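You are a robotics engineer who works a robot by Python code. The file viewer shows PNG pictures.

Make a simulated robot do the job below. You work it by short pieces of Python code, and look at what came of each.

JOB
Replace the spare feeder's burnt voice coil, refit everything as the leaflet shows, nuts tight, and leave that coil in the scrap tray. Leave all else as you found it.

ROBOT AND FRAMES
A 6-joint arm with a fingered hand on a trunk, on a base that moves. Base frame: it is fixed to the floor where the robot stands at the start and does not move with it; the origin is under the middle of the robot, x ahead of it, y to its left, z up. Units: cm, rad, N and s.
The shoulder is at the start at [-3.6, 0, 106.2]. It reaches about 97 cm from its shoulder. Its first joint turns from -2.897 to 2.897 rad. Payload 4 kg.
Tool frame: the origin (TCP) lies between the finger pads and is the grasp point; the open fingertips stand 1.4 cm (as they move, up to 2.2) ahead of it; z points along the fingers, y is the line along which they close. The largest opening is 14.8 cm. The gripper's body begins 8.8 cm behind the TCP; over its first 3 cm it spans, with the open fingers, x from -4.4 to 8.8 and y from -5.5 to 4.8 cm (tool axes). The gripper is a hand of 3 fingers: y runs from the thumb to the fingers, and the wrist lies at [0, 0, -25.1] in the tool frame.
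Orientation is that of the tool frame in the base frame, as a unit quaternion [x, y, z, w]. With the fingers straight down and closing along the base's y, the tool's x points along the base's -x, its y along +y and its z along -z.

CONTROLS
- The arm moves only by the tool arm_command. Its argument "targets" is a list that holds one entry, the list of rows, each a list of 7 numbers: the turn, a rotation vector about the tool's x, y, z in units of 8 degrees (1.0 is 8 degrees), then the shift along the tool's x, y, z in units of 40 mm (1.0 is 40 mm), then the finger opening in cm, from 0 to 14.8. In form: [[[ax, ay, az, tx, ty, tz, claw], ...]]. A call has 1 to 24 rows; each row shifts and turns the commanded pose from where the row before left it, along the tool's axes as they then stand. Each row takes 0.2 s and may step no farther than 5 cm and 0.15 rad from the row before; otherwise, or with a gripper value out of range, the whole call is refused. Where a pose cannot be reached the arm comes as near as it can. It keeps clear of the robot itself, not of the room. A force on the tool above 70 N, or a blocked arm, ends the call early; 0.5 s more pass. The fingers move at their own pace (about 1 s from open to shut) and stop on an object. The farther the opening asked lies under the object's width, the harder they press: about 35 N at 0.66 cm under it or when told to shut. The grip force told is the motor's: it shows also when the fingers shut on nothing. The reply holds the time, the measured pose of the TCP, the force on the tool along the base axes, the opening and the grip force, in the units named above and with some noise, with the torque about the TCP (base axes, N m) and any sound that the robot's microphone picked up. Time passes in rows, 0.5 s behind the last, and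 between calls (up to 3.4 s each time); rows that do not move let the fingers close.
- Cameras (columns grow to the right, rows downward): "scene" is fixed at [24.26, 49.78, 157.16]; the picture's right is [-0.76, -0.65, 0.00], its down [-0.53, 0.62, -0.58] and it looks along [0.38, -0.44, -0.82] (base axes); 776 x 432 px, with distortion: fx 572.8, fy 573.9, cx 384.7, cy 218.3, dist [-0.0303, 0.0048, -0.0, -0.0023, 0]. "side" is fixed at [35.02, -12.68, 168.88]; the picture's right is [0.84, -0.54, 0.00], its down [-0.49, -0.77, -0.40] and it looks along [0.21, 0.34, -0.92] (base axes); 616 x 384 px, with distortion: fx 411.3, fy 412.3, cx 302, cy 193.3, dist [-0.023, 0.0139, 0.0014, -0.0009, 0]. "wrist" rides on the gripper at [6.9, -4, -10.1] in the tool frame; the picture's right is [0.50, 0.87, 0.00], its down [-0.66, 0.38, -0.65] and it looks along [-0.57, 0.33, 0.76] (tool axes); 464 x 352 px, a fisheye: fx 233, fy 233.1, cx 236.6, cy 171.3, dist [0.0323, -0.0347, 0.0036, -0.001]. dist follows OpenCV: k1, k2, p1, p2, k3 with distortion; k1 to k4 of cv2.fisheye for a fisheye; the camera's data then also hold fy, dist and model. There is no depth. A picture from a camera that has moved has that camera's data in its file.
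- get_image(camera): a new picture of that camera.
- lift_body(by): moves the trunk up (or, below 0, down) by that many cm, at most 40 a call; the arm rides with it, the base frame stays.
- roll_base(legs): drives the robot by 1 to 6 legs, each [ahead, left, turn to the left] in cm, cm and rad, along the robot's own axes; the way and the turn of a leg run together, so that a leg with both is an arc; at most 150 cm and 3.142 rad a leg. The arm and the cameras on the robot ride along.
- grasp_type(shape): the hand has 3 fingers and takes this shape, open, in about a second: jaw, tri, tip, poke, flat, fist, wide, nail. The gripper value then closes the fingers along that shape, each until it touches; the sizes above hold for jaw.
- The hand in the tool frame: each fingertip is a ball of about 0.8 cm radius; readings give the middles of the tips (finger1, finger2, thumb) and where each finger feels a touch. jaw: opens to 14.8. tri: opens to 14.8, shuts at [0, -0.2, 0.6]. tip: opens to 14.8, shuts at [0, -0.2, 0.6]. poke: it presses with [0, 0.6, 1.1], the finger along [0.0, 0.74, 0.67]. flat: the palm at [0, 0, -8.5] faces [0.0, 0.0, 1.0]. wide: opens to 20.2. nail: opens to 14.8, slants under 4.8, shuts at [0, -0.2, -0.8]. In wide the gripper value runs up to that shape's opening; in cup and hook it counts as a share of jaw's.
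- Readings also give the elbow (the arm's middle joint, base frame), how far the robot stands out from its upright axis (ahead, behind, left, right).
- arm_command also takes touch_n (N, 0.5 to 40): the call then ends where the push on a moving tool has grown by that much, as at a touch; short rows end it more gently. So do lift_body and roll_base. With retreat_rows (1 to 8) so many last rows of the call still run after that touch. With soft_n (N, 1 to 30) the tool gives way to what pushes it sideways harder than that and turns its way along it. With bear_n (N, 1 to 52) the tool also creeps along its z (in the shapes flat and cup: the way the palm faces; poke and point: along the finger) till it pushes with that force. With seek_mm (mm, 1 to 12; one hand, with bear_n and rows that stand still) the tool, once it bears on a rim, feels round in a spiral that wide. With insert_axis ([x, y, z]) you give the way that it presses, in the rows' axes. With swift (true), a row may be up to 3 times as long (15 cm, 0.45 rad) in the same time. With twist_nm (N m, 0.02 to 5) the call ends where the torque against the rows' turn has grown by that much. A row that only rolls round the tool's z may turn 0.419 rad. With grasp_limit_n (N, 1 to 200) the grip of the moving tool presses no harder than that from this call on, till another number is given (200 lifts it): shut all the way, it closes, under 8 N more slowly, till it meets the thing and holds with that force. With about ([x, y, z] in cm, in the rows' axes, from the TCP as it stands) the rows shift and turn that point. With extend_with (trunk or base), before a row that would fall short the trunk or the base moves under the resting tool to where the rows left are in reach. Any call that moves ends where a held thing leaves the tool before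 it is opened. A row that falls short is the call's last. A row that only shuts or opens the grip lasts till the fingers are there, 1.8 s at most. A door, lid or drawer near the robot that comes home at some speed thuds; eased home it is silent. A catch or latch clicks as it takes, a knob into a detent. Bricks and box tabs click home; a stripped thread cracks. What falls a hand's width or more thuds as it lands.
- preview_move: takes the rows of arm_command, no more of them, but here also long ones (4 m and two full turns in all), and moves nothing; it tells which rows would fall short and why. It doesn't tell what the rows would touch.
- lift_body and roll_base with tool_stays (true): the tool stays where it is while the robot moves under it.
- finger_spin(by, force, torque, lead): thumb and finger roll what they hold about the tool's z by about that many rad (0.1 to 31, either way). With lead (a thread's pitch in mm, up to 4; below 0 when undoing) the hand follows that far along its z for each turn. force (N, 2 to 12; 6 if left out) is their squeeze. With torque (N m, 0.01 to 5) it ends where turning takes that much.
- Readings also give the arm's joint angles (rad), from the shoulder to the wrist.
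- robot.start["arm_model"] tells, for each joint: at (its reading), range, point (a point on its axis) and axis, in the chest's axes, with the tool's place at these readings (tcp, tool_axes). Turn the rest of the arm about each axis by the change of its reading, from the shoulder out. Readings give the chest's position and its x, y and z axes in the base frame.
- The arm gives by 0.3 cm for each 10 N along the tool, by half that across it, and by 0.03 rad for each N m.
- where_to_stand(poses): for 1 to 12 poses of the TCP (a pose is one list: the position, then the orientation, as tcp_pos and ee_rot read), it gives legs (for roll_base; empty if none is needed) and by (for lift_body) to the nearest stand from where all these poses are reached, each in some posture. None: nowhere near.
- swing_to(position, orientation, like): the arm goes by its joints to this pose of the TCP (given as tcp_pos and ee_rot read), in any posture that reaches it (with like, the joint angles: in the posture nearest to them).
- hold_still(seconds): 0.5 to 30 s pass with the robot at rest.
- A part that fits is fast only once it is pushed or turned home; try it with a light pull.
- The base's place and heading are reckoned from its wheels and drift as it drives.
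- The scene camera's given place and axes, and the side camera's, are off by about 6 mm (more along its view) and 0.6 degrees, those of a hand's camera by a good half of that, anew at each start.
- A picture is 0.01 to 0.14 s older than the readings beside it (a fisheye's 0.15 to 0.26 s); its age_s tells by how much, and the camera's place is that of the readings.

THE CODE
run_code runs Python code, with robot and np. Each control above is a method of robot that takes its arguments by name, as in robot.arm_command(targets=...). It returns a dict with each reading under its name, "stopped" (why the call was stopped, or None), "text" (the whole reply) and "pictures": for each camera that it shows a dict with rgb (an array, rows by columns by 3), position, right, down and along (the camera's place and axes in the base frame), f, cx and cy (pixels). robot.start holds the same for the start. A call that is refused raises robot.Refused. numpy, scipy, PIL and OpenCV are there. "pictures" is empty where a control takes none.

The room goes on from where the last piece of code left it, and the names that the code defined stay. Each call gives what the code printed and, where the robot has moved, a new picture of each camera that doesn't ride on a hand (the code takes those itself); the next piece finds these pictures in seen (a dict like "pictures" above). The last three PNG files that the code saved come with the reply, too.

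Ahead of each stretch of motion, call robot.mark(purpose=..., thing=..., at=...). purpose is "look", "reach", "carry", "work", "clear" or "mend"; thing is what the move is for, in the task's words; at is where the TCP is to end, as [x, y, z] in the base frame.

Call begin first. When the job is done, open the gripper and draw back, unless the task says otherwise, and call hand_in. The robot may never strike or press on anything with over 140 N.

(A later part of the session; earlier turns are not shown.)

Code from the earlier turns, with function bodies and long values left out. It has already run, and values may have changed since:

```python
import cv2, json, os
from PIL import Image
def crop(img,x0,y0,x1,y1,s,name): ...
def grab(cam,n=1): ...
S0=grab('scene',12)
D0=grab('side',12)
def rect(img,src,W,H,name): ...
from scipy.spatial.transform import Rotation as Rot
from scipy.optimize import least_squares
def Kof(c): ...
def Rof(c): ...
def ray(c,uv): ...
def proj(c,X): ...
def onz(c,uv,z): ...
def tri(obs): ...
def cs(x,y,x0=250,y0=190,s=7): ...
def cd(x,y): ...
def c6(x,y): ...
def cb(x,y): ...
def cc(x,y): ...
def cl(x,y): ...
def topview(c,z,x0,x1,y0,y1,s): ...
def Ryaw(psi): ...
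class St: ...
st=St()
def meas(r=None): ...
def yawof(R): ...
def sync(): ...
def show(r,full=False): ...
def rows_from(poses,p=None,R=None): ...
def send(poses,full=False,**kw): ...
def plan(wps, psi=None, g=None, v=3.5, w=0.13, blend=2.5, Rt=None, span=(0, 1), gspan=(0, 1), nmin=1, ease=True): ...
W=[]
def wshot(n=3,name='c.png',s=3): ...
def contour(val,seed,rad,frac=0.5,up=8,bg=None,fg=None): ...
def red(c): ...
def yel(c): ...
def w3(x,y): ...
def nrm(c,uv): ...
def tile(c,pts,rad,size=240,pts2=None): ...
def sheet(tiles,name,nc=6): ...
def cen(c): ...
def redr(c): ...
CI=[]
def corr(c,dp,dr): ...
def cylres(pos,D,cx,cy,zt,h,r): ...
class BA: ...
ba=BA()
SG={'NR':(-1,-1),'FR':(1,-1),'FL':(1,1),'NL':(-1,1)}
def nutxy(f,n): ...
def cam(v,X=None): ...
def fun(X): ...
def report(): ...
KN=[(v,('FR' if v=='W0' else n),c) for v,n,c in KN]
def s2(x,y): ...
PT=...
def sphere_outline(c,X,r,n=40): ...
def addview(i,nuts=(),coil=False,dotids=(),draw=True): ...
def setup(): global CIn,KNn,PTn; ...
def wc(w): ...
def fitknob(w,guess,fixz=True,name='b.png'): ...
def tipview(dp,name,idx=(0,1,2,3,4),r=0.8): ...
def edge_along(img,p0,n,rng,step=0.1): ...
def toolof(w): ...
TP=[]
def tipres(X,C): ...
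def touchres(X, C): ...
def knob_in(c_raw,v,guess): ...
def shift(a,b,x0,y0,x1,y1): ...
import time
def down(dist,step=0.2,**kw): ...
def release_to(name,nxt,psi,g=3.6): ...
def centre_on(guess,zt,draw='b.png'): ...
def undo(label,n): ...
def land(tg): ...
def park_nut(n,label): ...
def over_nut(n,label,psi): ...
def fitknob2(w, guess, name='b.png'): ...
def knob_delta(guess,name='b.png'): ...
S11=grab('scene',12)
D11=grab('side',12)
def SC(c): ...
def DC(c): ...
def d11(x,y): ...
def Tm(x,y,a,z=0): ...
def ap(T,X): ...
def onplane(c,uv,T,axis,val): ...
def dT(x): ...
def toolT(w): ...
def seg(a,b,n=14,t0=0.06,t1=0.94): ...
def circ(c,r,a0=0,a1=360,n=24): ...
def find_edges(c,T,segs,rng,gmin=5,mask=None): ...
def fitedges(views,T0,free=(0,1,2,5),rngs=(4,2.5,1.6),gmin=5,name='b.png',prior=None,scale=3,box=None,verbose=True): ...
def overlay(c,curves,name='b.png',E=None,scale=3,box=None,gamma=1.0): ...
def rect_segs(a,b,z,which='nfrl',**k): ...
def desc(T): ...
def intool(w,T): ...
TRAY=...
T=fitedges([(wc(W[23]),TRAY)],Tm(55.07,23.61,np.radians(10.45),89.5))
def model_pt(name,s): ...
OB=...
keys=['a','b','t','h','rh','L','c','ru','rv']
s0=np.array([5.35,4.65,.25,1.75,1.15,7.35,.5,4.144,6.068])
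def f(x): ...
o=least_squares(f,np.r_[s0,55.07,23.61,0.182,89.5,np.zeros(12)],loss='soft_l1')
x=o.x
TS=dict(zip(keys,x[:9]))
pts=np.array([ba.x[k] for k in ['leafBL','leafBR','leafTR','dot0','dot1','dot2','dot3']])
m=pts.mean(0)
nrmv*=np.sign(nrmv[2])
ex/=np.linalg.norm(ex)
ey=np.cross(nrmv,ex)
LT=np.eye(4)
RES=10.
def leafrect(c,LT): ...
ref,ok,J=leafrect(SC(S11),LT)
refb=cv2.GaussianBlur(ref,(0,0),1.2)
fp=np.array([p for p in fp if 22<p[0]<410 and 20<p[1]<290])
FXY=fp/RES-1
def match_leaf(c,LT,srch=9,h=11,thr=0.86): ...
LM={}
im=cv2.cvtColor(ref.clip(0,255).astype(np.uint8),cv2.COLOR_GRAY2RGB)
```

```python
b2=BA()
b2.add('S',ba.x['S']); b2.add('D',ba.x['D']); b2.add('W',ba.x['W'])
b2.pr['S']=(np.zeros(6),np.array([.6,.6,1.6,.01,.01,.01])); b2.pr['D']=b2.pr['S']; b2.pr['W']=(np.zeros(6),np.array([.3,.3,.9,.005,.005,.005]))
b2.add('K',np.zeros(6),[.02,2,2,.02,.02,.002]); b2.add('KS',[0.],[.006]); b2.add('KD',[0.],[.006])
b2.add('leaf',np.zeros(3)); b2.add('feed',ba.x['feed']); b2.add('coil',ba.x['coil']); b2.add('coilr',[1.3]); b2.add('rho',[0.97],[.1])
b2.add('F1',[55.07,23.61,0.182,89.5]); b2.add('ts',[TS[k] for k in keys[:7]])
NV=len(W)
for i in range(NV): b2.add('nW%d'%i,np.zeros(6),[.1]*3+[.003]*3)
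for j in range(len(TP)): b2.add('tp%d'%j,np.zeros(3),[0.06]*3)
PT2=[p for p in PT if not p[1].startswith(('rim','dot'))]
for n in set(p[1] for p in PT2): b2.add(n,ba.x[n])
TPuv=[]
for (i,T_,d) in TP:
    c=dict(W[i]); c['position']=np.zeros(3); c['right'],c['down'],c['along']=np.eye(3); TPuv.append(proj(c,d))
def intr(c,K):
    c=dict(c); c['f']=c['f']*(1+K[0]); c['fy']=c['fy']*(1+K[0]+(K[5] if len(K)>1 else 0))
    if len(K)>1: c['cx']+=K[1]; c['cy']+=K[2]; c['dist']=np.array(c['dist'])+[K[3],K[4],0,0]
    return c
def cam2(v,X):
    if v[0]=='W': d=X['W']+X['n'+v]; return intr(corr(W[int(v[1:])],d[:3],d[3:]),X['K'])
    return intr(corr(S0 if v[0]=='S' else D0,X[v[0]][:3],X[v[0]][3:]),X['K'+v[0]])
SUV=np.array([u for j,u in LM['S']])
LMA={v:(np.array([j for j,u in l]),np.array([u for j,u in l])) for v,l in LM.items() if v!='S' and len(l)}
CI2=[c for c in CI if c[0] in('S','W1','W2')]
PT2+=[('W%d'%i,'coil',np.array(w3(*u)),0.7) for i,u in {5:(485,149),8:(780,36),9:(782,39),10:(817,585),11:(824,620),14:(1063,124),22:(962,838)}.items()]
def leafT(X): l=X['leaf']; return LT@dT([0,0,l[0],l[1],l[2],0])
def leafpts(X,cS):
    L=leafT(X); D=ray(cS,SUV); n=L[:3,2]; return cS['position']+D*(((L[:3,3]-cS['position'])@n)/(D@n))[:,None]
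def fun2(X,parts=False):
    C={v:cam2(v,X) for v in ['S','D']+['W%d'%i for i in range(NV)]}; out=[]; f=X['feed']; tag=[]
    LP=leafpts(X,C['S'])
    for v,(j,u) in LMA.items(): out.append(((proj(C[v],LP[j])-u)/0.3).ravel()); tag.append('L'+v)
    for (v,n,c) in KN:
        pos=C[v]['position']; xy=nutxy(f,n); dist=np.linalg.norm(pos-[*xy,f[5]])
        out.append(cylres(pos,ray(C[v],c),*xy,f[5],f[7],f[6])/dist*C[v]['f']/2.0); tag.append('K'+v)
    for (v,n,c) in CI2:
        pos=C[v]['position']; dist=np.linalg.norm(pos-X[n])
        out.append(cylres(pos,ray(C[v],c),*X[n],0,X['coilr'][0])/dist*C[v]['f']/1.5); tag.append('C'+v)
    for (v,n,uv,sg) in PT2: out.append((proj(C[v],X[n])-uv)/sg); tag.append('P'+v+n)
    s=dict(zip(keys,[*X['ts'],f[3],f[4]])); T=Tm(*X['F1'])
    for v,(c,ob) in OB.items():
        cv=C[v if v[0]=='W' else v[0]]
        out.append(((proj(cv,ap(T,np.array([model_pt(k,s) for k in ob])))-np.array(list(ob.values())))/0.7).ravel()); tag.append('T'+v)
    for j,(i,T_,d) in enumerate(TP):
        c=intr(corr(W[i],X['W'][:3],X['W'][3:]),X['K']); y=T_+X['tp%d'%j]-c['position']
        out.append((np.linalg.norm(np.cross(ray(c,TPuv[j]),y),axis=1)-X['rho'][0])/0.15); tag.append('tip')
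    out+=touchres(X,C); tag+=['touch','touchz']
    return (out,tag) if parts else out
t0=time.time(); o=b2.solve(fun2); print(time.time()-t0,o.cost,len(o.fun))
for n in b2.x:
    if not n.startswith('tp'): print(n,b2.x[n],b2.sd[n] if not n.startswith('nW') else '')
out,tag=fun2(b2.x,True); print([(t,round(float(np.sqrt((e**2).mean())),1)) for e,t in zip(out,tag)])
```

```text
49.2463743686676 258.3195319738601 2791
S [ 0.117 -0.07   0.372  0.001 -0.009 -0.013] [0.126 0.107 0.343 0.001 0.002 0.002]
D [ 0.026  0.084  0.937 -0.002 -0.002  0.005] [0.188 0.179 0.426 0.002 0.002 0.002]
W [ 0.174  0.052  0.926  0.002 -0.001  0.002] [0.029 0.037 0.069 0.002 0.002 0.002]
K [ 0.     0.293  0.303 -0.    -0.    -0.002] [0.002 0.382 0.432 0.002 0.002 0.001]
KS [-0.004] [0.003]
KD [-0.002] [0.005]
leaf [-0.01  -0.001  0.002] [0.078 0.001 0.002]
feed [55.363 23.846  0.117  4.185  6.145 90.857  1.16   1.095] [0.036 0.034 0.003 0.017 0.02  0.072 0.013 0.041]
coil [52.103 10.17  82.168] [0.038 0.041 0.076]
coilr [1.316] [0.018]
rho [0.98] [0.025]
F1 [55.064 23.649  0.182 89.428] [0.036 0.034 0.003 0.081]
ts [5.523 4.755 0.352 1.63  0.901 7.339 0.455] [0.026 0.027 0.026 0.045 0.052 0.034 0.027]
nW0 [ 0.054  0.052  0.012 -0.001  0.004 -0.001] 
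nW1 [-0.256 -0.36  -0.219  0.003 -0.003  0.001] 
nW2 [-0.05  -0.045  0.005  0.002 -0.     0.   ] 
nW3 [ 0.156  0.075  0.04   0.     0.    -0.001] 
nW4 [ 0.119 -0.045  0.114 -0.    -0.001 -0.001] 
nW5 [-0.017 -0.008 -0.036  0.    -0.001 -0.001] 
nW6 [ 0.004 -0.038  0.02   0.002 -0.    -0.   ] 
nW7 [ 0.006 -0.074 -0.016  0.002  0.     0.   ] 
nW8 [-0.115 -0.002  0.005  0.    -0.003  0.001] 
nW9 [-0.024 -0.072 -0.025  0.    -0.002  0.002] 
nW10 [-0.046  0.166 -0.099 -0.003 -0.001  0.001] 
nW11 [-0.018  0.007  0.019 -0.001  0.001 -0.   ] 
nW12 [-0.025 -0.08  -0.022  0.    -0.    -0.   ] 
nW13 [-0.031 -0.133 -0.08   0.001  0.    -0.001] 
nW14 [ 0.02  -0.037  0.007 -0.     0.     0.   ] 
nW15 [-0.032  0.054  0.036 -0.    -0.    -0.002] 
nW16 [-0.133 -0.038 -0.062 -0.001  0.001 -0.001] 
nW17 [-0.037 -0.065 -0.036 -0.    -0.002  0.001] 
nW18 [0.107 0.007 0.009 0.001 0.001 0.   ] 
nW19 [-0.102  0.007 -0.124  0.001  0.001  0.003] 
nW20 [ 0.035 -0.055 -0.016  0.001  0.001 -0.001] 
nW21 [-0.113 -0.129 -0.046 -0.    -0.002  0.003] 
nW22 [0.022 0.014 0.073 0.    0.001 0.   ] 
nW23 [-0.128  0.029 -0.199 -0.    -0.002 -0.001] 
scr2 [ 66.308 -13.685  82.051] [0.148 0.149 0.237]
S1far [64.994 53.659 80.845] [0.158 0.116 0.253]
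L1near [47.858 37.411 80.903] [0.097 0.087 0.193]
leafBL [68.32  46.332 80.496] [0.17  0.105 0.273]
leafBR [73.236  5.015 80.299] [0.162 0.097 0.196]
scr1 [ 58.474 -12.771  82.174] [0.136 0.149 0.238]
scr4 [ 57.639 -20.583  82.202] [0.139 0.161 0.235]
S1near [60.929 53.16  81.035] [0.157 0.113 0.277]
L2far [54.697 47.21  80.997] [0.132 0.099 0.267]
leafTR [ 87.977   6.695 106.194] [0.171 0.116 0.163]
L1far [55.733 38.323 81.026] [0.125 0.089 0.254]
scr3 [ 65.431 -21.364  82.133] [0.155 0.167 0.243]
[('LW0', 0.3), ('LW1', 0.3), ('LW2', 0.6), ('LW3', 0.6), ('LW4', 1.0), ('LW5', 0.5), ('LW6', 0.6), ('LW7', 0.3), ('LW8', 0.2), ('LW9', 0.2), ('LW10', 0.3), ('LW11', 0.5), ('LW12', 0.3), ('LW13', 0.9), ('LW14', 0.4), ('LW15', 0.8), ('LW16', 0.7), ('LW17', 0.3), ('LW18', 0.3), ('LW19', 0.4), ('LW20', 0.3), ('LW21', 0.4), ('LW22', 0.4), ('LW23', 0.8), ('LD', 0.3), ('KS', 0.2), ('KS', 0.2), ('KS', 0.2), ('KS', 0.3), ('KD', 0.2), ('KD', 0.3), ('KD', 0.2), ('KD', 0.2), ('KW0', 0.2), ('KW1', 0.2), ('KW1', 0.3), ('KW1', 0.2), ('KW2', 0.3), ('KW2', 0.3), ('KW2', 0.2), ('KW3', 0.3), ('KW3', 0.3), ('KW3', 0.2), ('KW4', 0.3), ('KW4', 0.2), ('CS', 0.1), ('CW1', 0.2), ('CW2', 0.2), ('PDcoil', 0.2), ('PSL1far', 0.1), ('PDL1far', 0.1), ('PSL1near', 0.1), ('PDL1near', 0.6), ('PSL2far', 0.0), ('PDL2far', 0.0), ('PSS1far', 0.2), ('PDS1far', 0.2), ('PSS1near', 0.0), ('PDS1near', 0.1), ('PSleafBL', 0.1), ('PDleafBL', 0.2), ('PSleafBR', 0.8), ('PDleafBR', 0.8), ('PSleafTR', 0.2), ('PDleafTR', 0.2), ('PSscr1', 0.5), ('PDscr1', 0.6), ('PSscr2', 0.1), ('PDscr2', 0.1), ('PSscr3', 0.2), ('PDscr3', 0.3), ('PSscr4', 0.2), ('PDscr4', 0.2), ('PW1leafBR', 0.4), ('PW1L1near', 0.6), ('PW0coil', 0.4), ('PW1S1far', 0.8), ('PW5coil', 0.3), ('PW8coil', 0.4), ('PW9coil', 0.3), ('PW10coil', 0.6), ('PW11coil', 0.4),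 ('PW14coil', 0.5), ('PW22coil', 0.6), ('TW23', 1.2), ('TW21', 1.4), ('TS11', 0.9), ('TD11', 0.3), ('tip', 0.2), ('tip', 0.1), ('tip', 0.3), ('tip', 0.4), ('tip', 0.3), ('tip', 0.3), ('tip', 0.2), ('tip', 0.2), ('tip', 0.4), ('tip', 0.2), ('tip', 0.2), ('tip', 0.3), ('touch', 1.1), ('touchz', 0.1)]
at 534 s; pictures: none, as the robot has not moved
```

```python
for k in 'SDW': ba.x[k]=b2.x[k].copy()
KS_=b2.x['KS'].copy(); KD_=b2.x['KD'].copy(); KW_=b2.x['K'].copy()
def SC(c): return intr(corr(c,b2.x['S'][:3],b2.x['S'][3:]),KS_)
def DC(c): return intr(corr(c,b2.x['D'][:3],b2.x['D'][3:]),KD_)
def wc(w): return intr(corr(w,b2.x['W'][:3],b2.x['W'][3:]),KW_)
LT2=leafT(b2.x); LP=leafpts(b2.x,SC(S0))
for k in range(4):
    g=robot.get_image(camera='wrist'); q=g['pictures']['wrist']; q['f32']=q['rgb'].astype(np.float32)
    print(g['taken'],q['position'],q['age_s'],shift(W[23],q,100,180,200,240),shift(W[23],q,160,10,200,40))
print(g['text'])
```

```text
[ 48.97  18.55 101.94] 0.208 (array([ 0., -0.]), 0.01) (array([0., 0.]), 0.02)
 [ 48.97  18.55 101.94] 0.208 (array([-0.,  0.]), 0.01) (array([-0., -0.]), 0.02)
 [ 48.97  18.55 101.94] 0.208 (array([0., 0.]), 0.01) (array([-0.,  0.]), 0.02)
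 [ 48.97  18.55 101.94] 0.208 (array([0., 0.]), 0.01) (array([-0.,  0.]), 0.02)
taken
at 534 s; pictures: none, as the robot has not moved
```

```python
def settle(poses,n=1): return poses+[poses[-1]]*n
def locate(w,verbose=True):
    # camera pose refined on the leaflet's print
    c=wc(w); m=match_leaf(c,LT)
    if len(m)<4: print('leaflet: too few',len(m)); return c
    j=np.array([a for a,b in m]); u=np.array([b for a,b in m])
    o=least_squares(lambda x:np.r_[((proj(corr(c,x[:3],x[3:]),LP[j])-u)/0.2).ravel(),x/np.array([.1]*3+[.003]*3)],np.zeros(6),loss='soft_l1')
    if verbose: print('leaflet',len(m),'shift',Rof(c).T@o.x[:3],o.x[3:])
    return corr(c,o.x[:3],o.x[3:])
r=send(settle(plan([[55.05,23.6,89.42]],v=0.7),2),touch_n=4,full=True)
w=wshot(2); c=locate(w)
a_,b_,t_,h_,rh_,L_,c_=5.5,4.75,0.33,1.63,0.9,7.33,0.45
TRAY=rect_segs(a_-t_,b_-t_,0,'nfrl',t0=.1,t1=.9)+rect_segs(a_,b_,0,'f')+[seg((-4.9,-L_,-h_),(4.9,-L_,-h_)),seg((-4.9,L_,-h_),(4.9,L_,-h_))]
T=fitedges([(wc(w),TRAY)],Tm(55.064,23.649,0.182,89.43),rngs=(2.5,2,1.5)); print(desc(T)); print(desc(intool(w,T)))
```

```text
t 536.0 p [55.14 23.64 89.59] yaw 10.3 z [-0.002, -0.0, -1.0] F [-0.1, -0.7, 0.0] M [0.0, 0.03, -0.02] gap 14.78 gf 0.0 stop None ['mean force: [-0.13, 0.1, 0.04]', "joints allow a turn about the tool's z of: [4.189, -1.571]"]
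  tips [[7.09, 4.08, 0.59], [-7.09, 4.12, 0.54], [0.0, -8.24, 0.56]] j [-0.396, 0.71, 0.0, 1.185, -0.075, 1.089, -1.326]
W 24 [48.98 18.46 99.65]
leaflet 29 shift [ 0.012 -0.088 -0.035] [-0.  0. -0.]
  seg res [(0, 14, 0.14), (1, 14, -0.16), (2, 14, 0.08), (3, 14, -0.95), (4, 14, -0.42), (5, 14, 0.09), (6, 14, 0.0)]
pos [55.08 23.7  89.53] yaw 10.26 pitch 0.00 roll 0.00
pos [-0.04  0.02 -0.02] yaw -0.07 pitch -0.11 roll -0.01
at 536 s; pictures: scene, side, c.png, b.png
```

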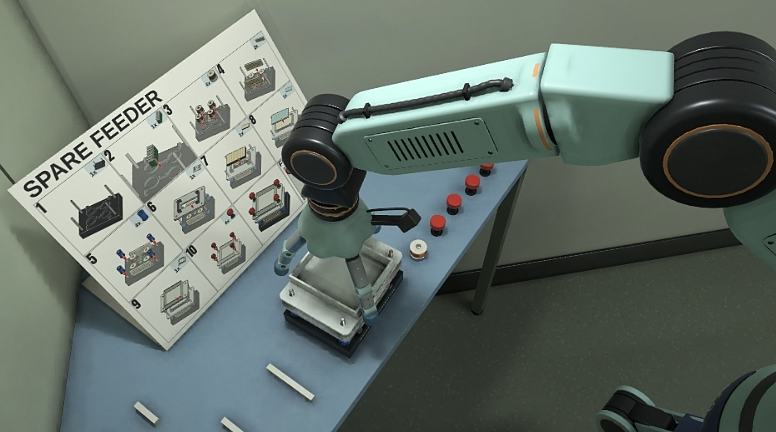

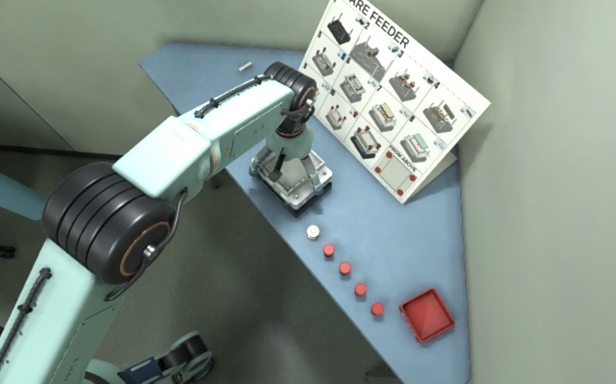

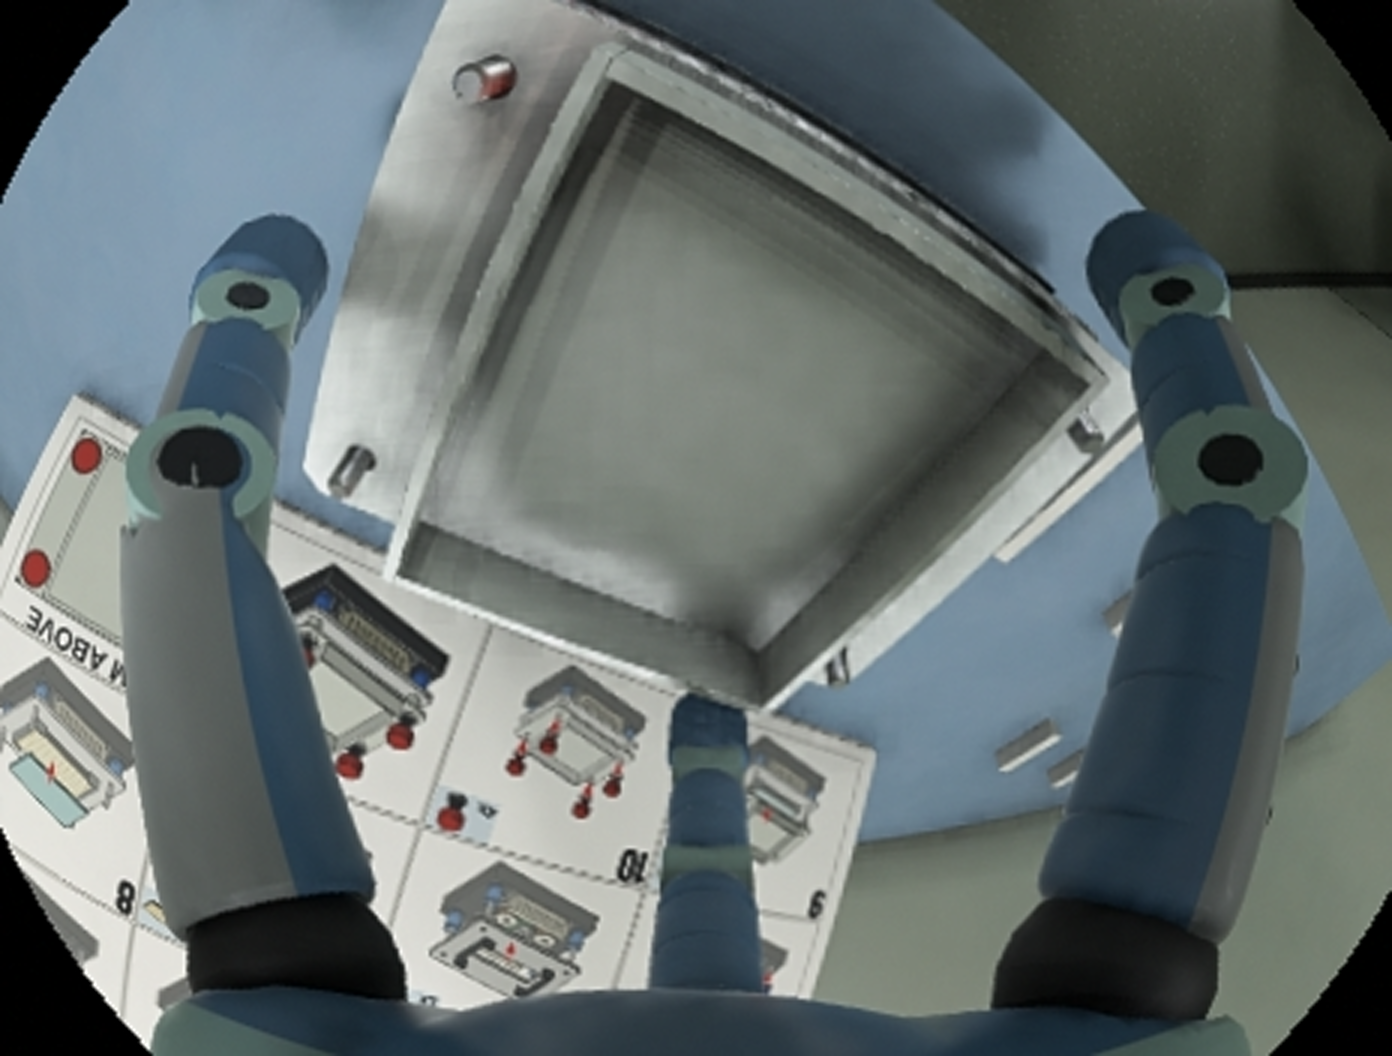

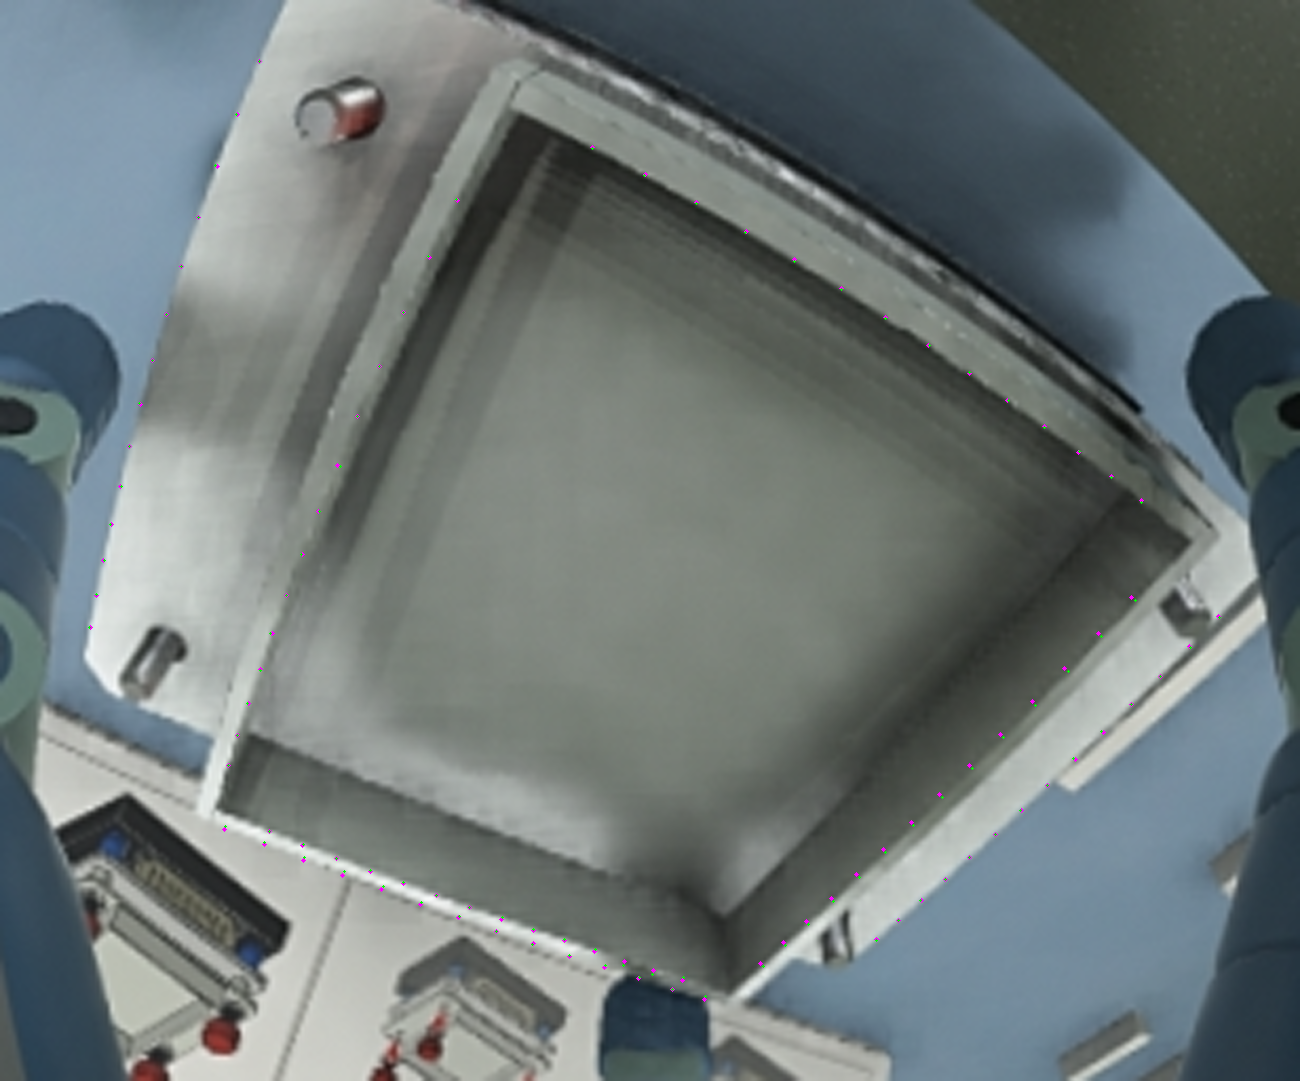

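```python
TRAYCMD=(st.p.copy(),st.R.copy()); WT_open=w
r=send([(st.p.copy(),st.R,0.0)]*3,grasp_limit_n=10,full=True)
w=wshot(2); c=locate(w); WT_grip=w
T=fitedges([(wc(w),TRAY)],T,rngs=(2.5,2,1.5),name=None); print(desc(T)); print(desc(intool(w,T)))
```

```text
t 539.1 p [55.23 23.81 89.69] yaw 10.3 z [0.0, 0.0, -1.0] F [-1.1, 4.3, 0.7] M [-0.03, 0.02, -0.05] gap 11.76 gf 9.8 stop None ['mean force: [-0.21, 1.51, -0.17]', 'touch: [[5.54, 3.36, 0.64], [-5.51, 3.18, 0.57], [0.01, -5.03, 0.65]]', "joints allow a turn about the tool's z of: [4.189, -1.571]"]
  tips [[6.06, 3.33, 0.65], [-5.99, 3.23, 0.65], [-0.05, -5.71, 0.67]] j [-0.398, 0.71, 0.0, 1.185, -0.075, 1.089, -1.325]
W 25 [49.06 18.66 99.6 ]
leaflet 29 shift [-0.097 -0.11   0.037] [-0.001 -0.001  0.002]
  seg res [(0, 13, 0.11), (1, 14, -0.16), (2, 14, 0.11), (3, 14, -0.87), (4, 14, -0.41), (5, 9, 0.21), (6, 14, 0.12)]
pos [55.15 23.66 89.46] yaw 10.36 pitch 0.00 roll 0.00
pos [-0.11 -0.22 -0.06] yaw 0.03 pitch 0.00 roll 0.00
at 539 s; pictures: scene, side, c.png
```

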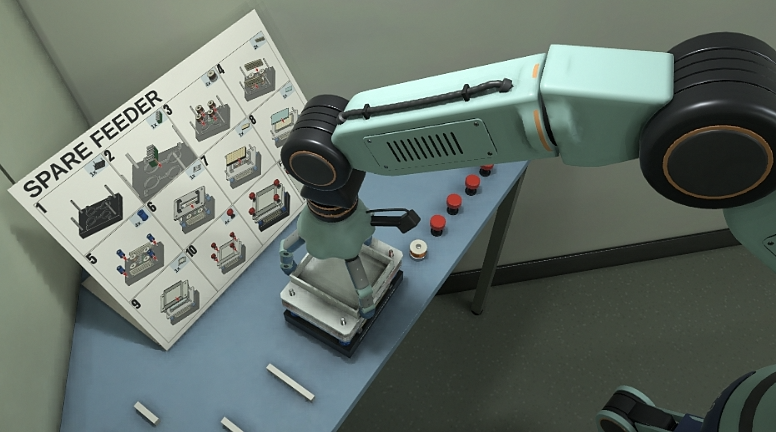

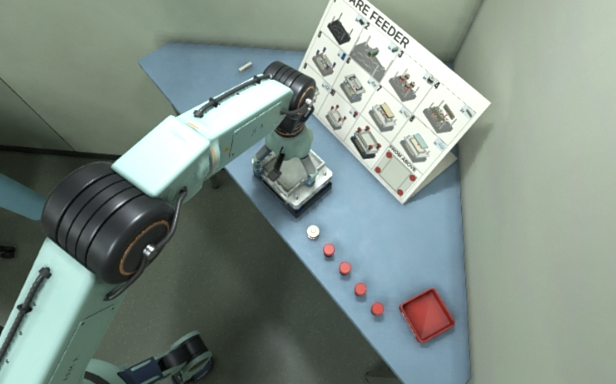

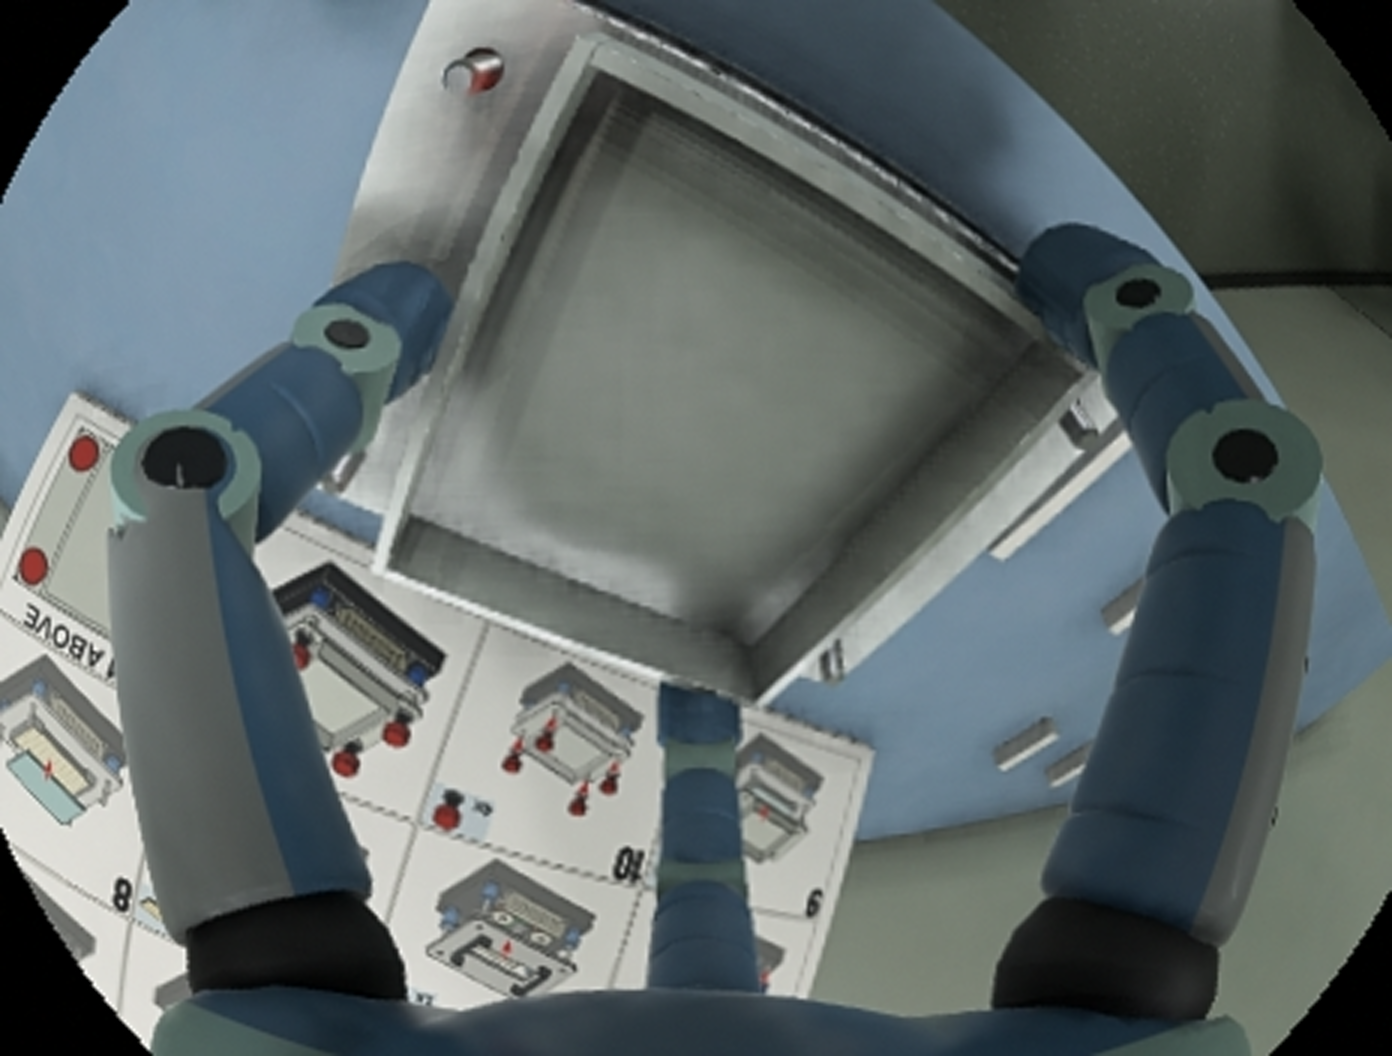

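```python
eu=np.array([np.cos(0.182),np.sin(0.182),0]); ev=np.array([-np.sin(0.182),np.cos(0.182),0]); ez=np.array([0,0,1.])
robot.mark(purpose='carry',thing='feeder tray',at=[63.3,0.5,84.0])
p=st.p.copy()
r=send([(p+0.15*ev,st.R,0),(p+0.2*ev+0.15*ez,st.R,0),(p+0.2*ev+0.4*ez,st.R,0)]+[(p+0.2*ev+0.4*ez,st.R,0)]*3,full=True)
w=wshot(2); c=locate(w)
T=fitedges([(wc(w),TRAY)],Tm(0,0,0,0.4)@T,free=range(6),rngs=(3,2,1.5),name='b.png'); print(desc(T)); print(desc(intool(w,T)))
```

```text
t 540.4 p [55.08 23.84 89.9 ] yaw 10.3 z [-0.002, 0.002, -1.0] F [0.1, 0.9, -0.8] M [0.03, -0.02, 0.03] gap 11.79 gf 9.9 stop None ['mean force: [0.04, 1.21, -1.57]', 'touch: [[5.55, 3.19, 0.62], [-5.47, 3.09, 0.64], [0.01, -5.06, 0.66]]', "joints allow a turn about the tool's z of: [4.189, -1.571]"]
  tips [[6.14, 3.25, 0.61], [-6.03, 3.12, 0.7], [-0.05, -5.82, 0.76]] j [-0.4, 0.709, 0.0, 1.18, -0.075, 1.096, -1.323]
W 26 [49.05 18.65 99.88]
leaflet 29 shift [-0.095  0.01  -0.001] [ 0.001 -0.001  0.002]
  seg res [(0, 14, 0.0), (1, 14, 0.17), (2, 14, 0.11), (3, 14, -0.11), (4, 14, -0.12), (5, 11, -0.07), (6, 14, 0.48)]
pos [55.18 23.53 89.77] yaw 10.30 pitch 0.90 roll 0.79
pos [-0.08 -0.36 -0.03] yaw -0.03 pitch 0.80 roll 0.66
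at 540 s; pictures: scene, side, c.png, b.png
```

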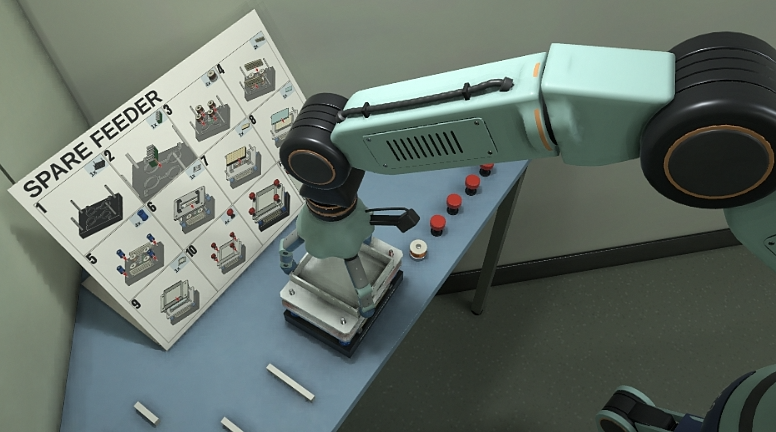

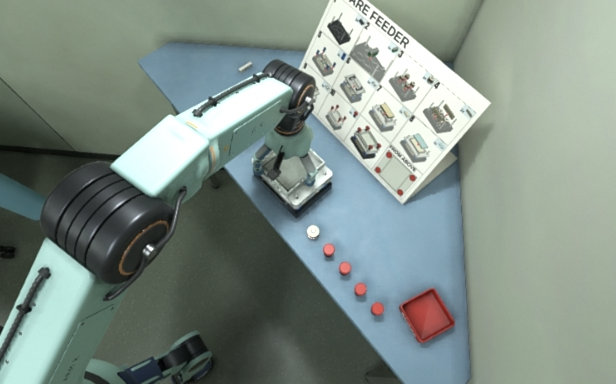

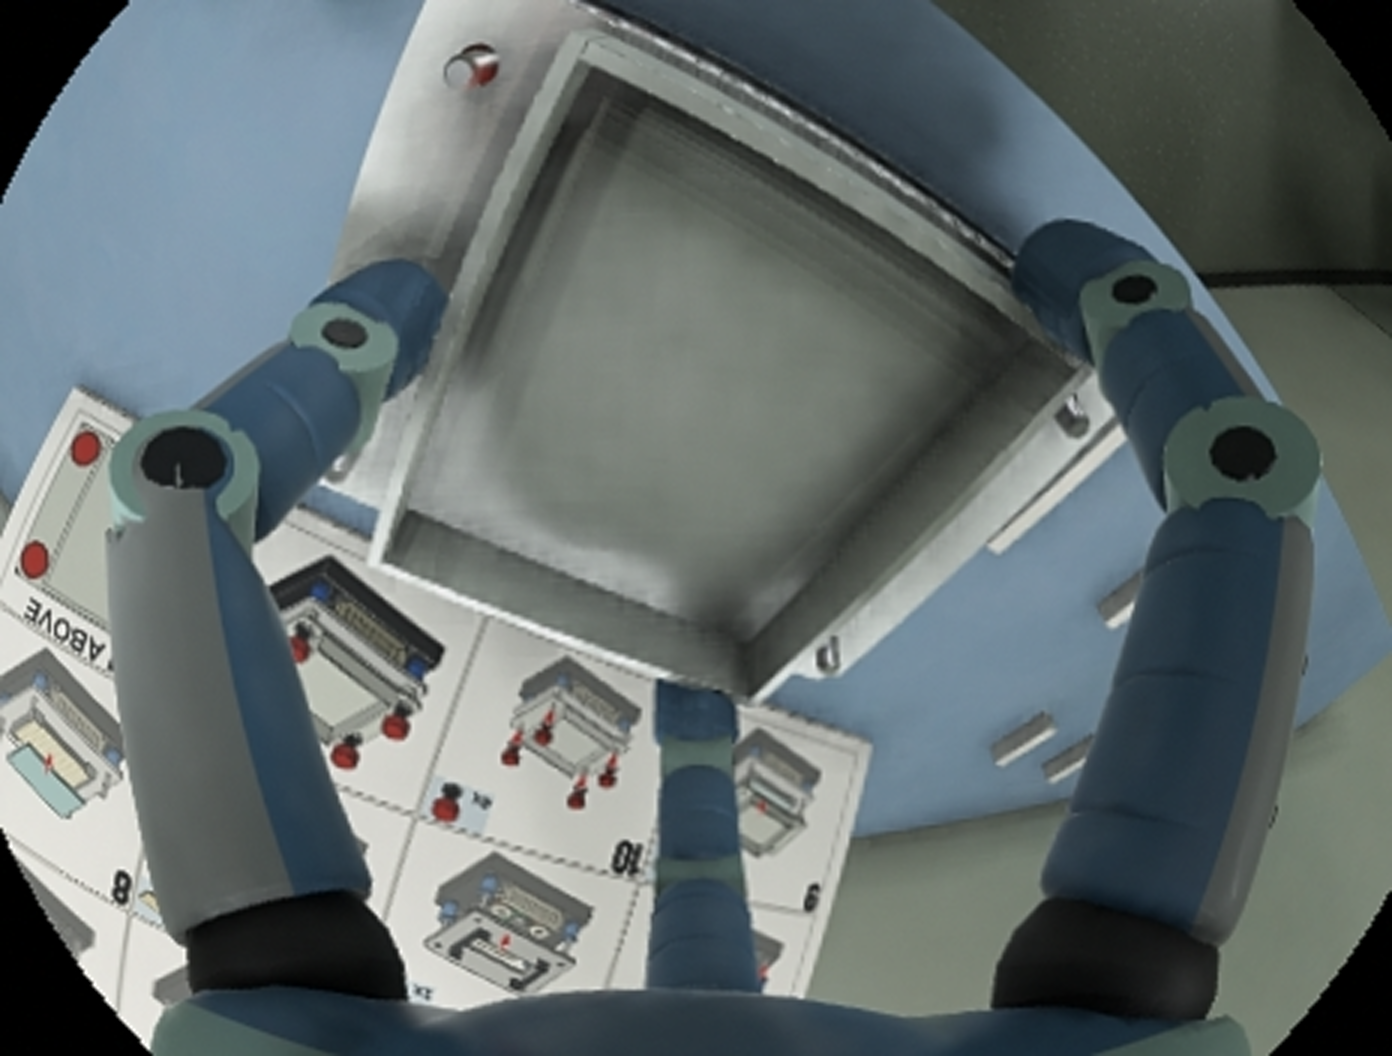

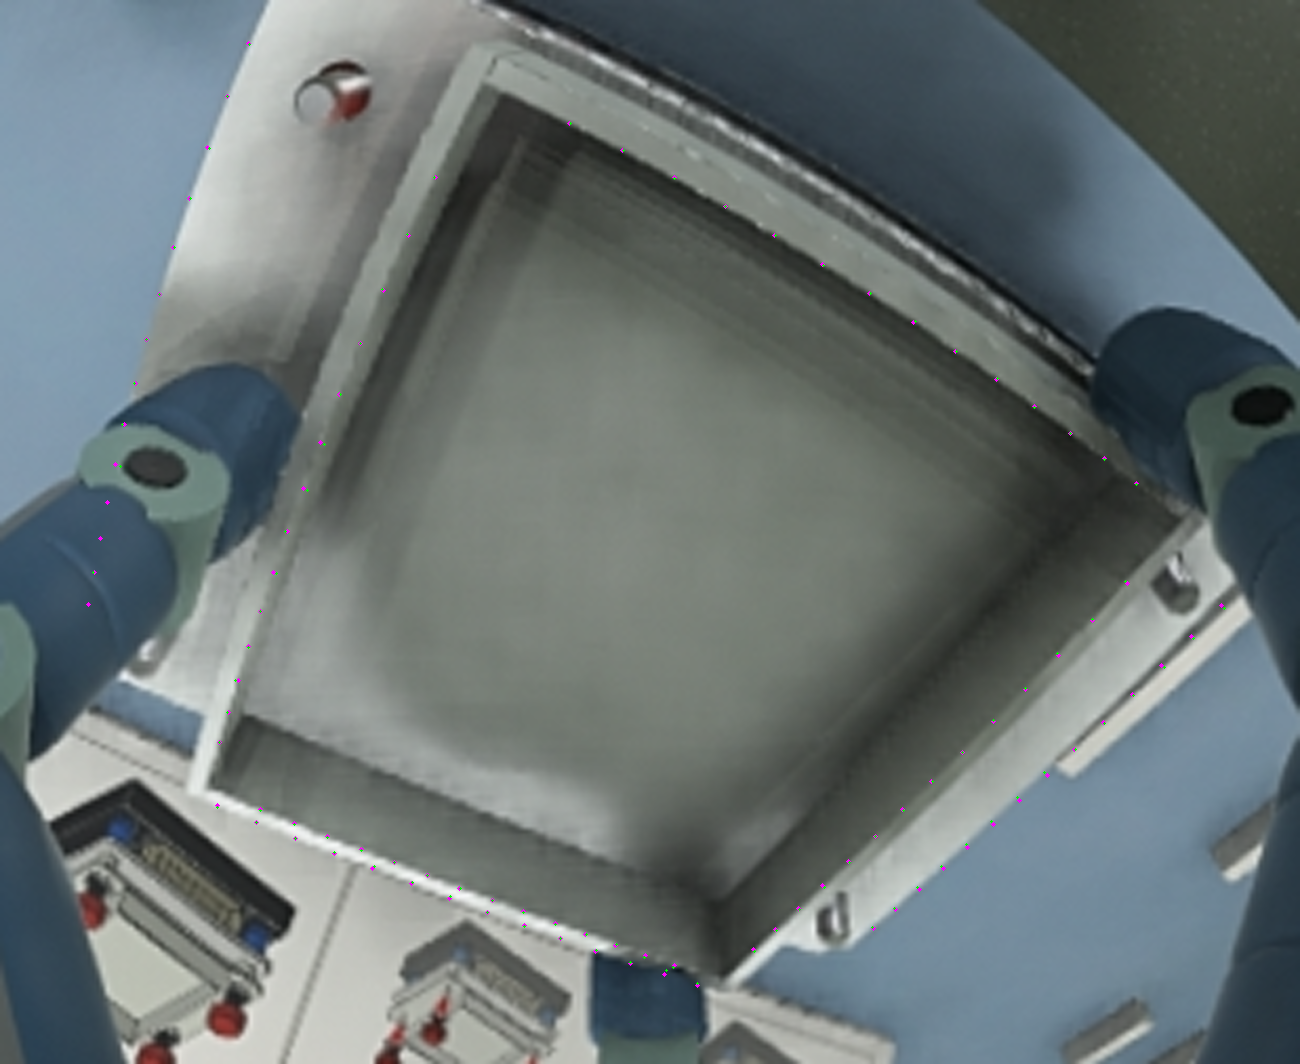

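```python
p=st.p.copy()
r=send(settle([(p+0.08*ev+ez*z,st.R,0) for z in np.arange(0.4,3.61,0.4)],3),touch_n=4,full=True)
w=wshot(2); c=locate(w); WT_up=w; TRAYUP=(st.p.copy(),st.R.copy())
T=fitedges([(wc(w),TRAY)],Tm(0,0,0,meas()[0][2]-89.9)@T,free=range(6),rngs=(3,2,1.5),name=None); print(desc(T)); print(desc(intool(w,T)))
ST_up=grab('scene',6); crop(ST_up['rgb'],250,190,450,380,7,'a.png')
```

```text
t 543.1 p [55.15 23.98 93.47] yaw 10.3 z [-0.002, -0.0, -1.0] F [-0.5, -0.8, -1.8] M [0.01, -0.01, -0.01] gap 11.8 gf 10.1 stop None ['mean force: [-0.06, -0.07, -1.06]', 'touch: [[5.57, 3.19, 0.59], [-5.54, 3.18, 0.78], [0.0, -5.23, 0.62]]', "joints allow a turn about the tool's z of: [4.189, -1.571]"]
  tips [[6.14, 3.25, 0.61], [-6.03, 3.12, 0.7], [0.01, -5.83, 0.78]] j [-0.405, 0.668, 0.0, 1.145, -0.073, 1.171, -1.323]
W 27 [ 49.02  18.69 103.6 ]
leaflet 36 shift [-0.078 -0.029 -0.001] [ 0. -0. -0.]
  seg res [(0, 14, -0.01), (1, 14, 0.1), (2, 14, 0.44), (3, 14, -0.63), (4, 14, -0.3), (5, 11, -0.18), (6, 14, 0.49)]
pos [55.12 23.56 93.42] yaw 10.19 pitch 0.68 roll 0.41
pos [-0.11 -0.35 -0.08] yaw -0.14 pitch 0.57 roll 0.40
at 543 s; pictures: scene, side, c.png, a.png
```

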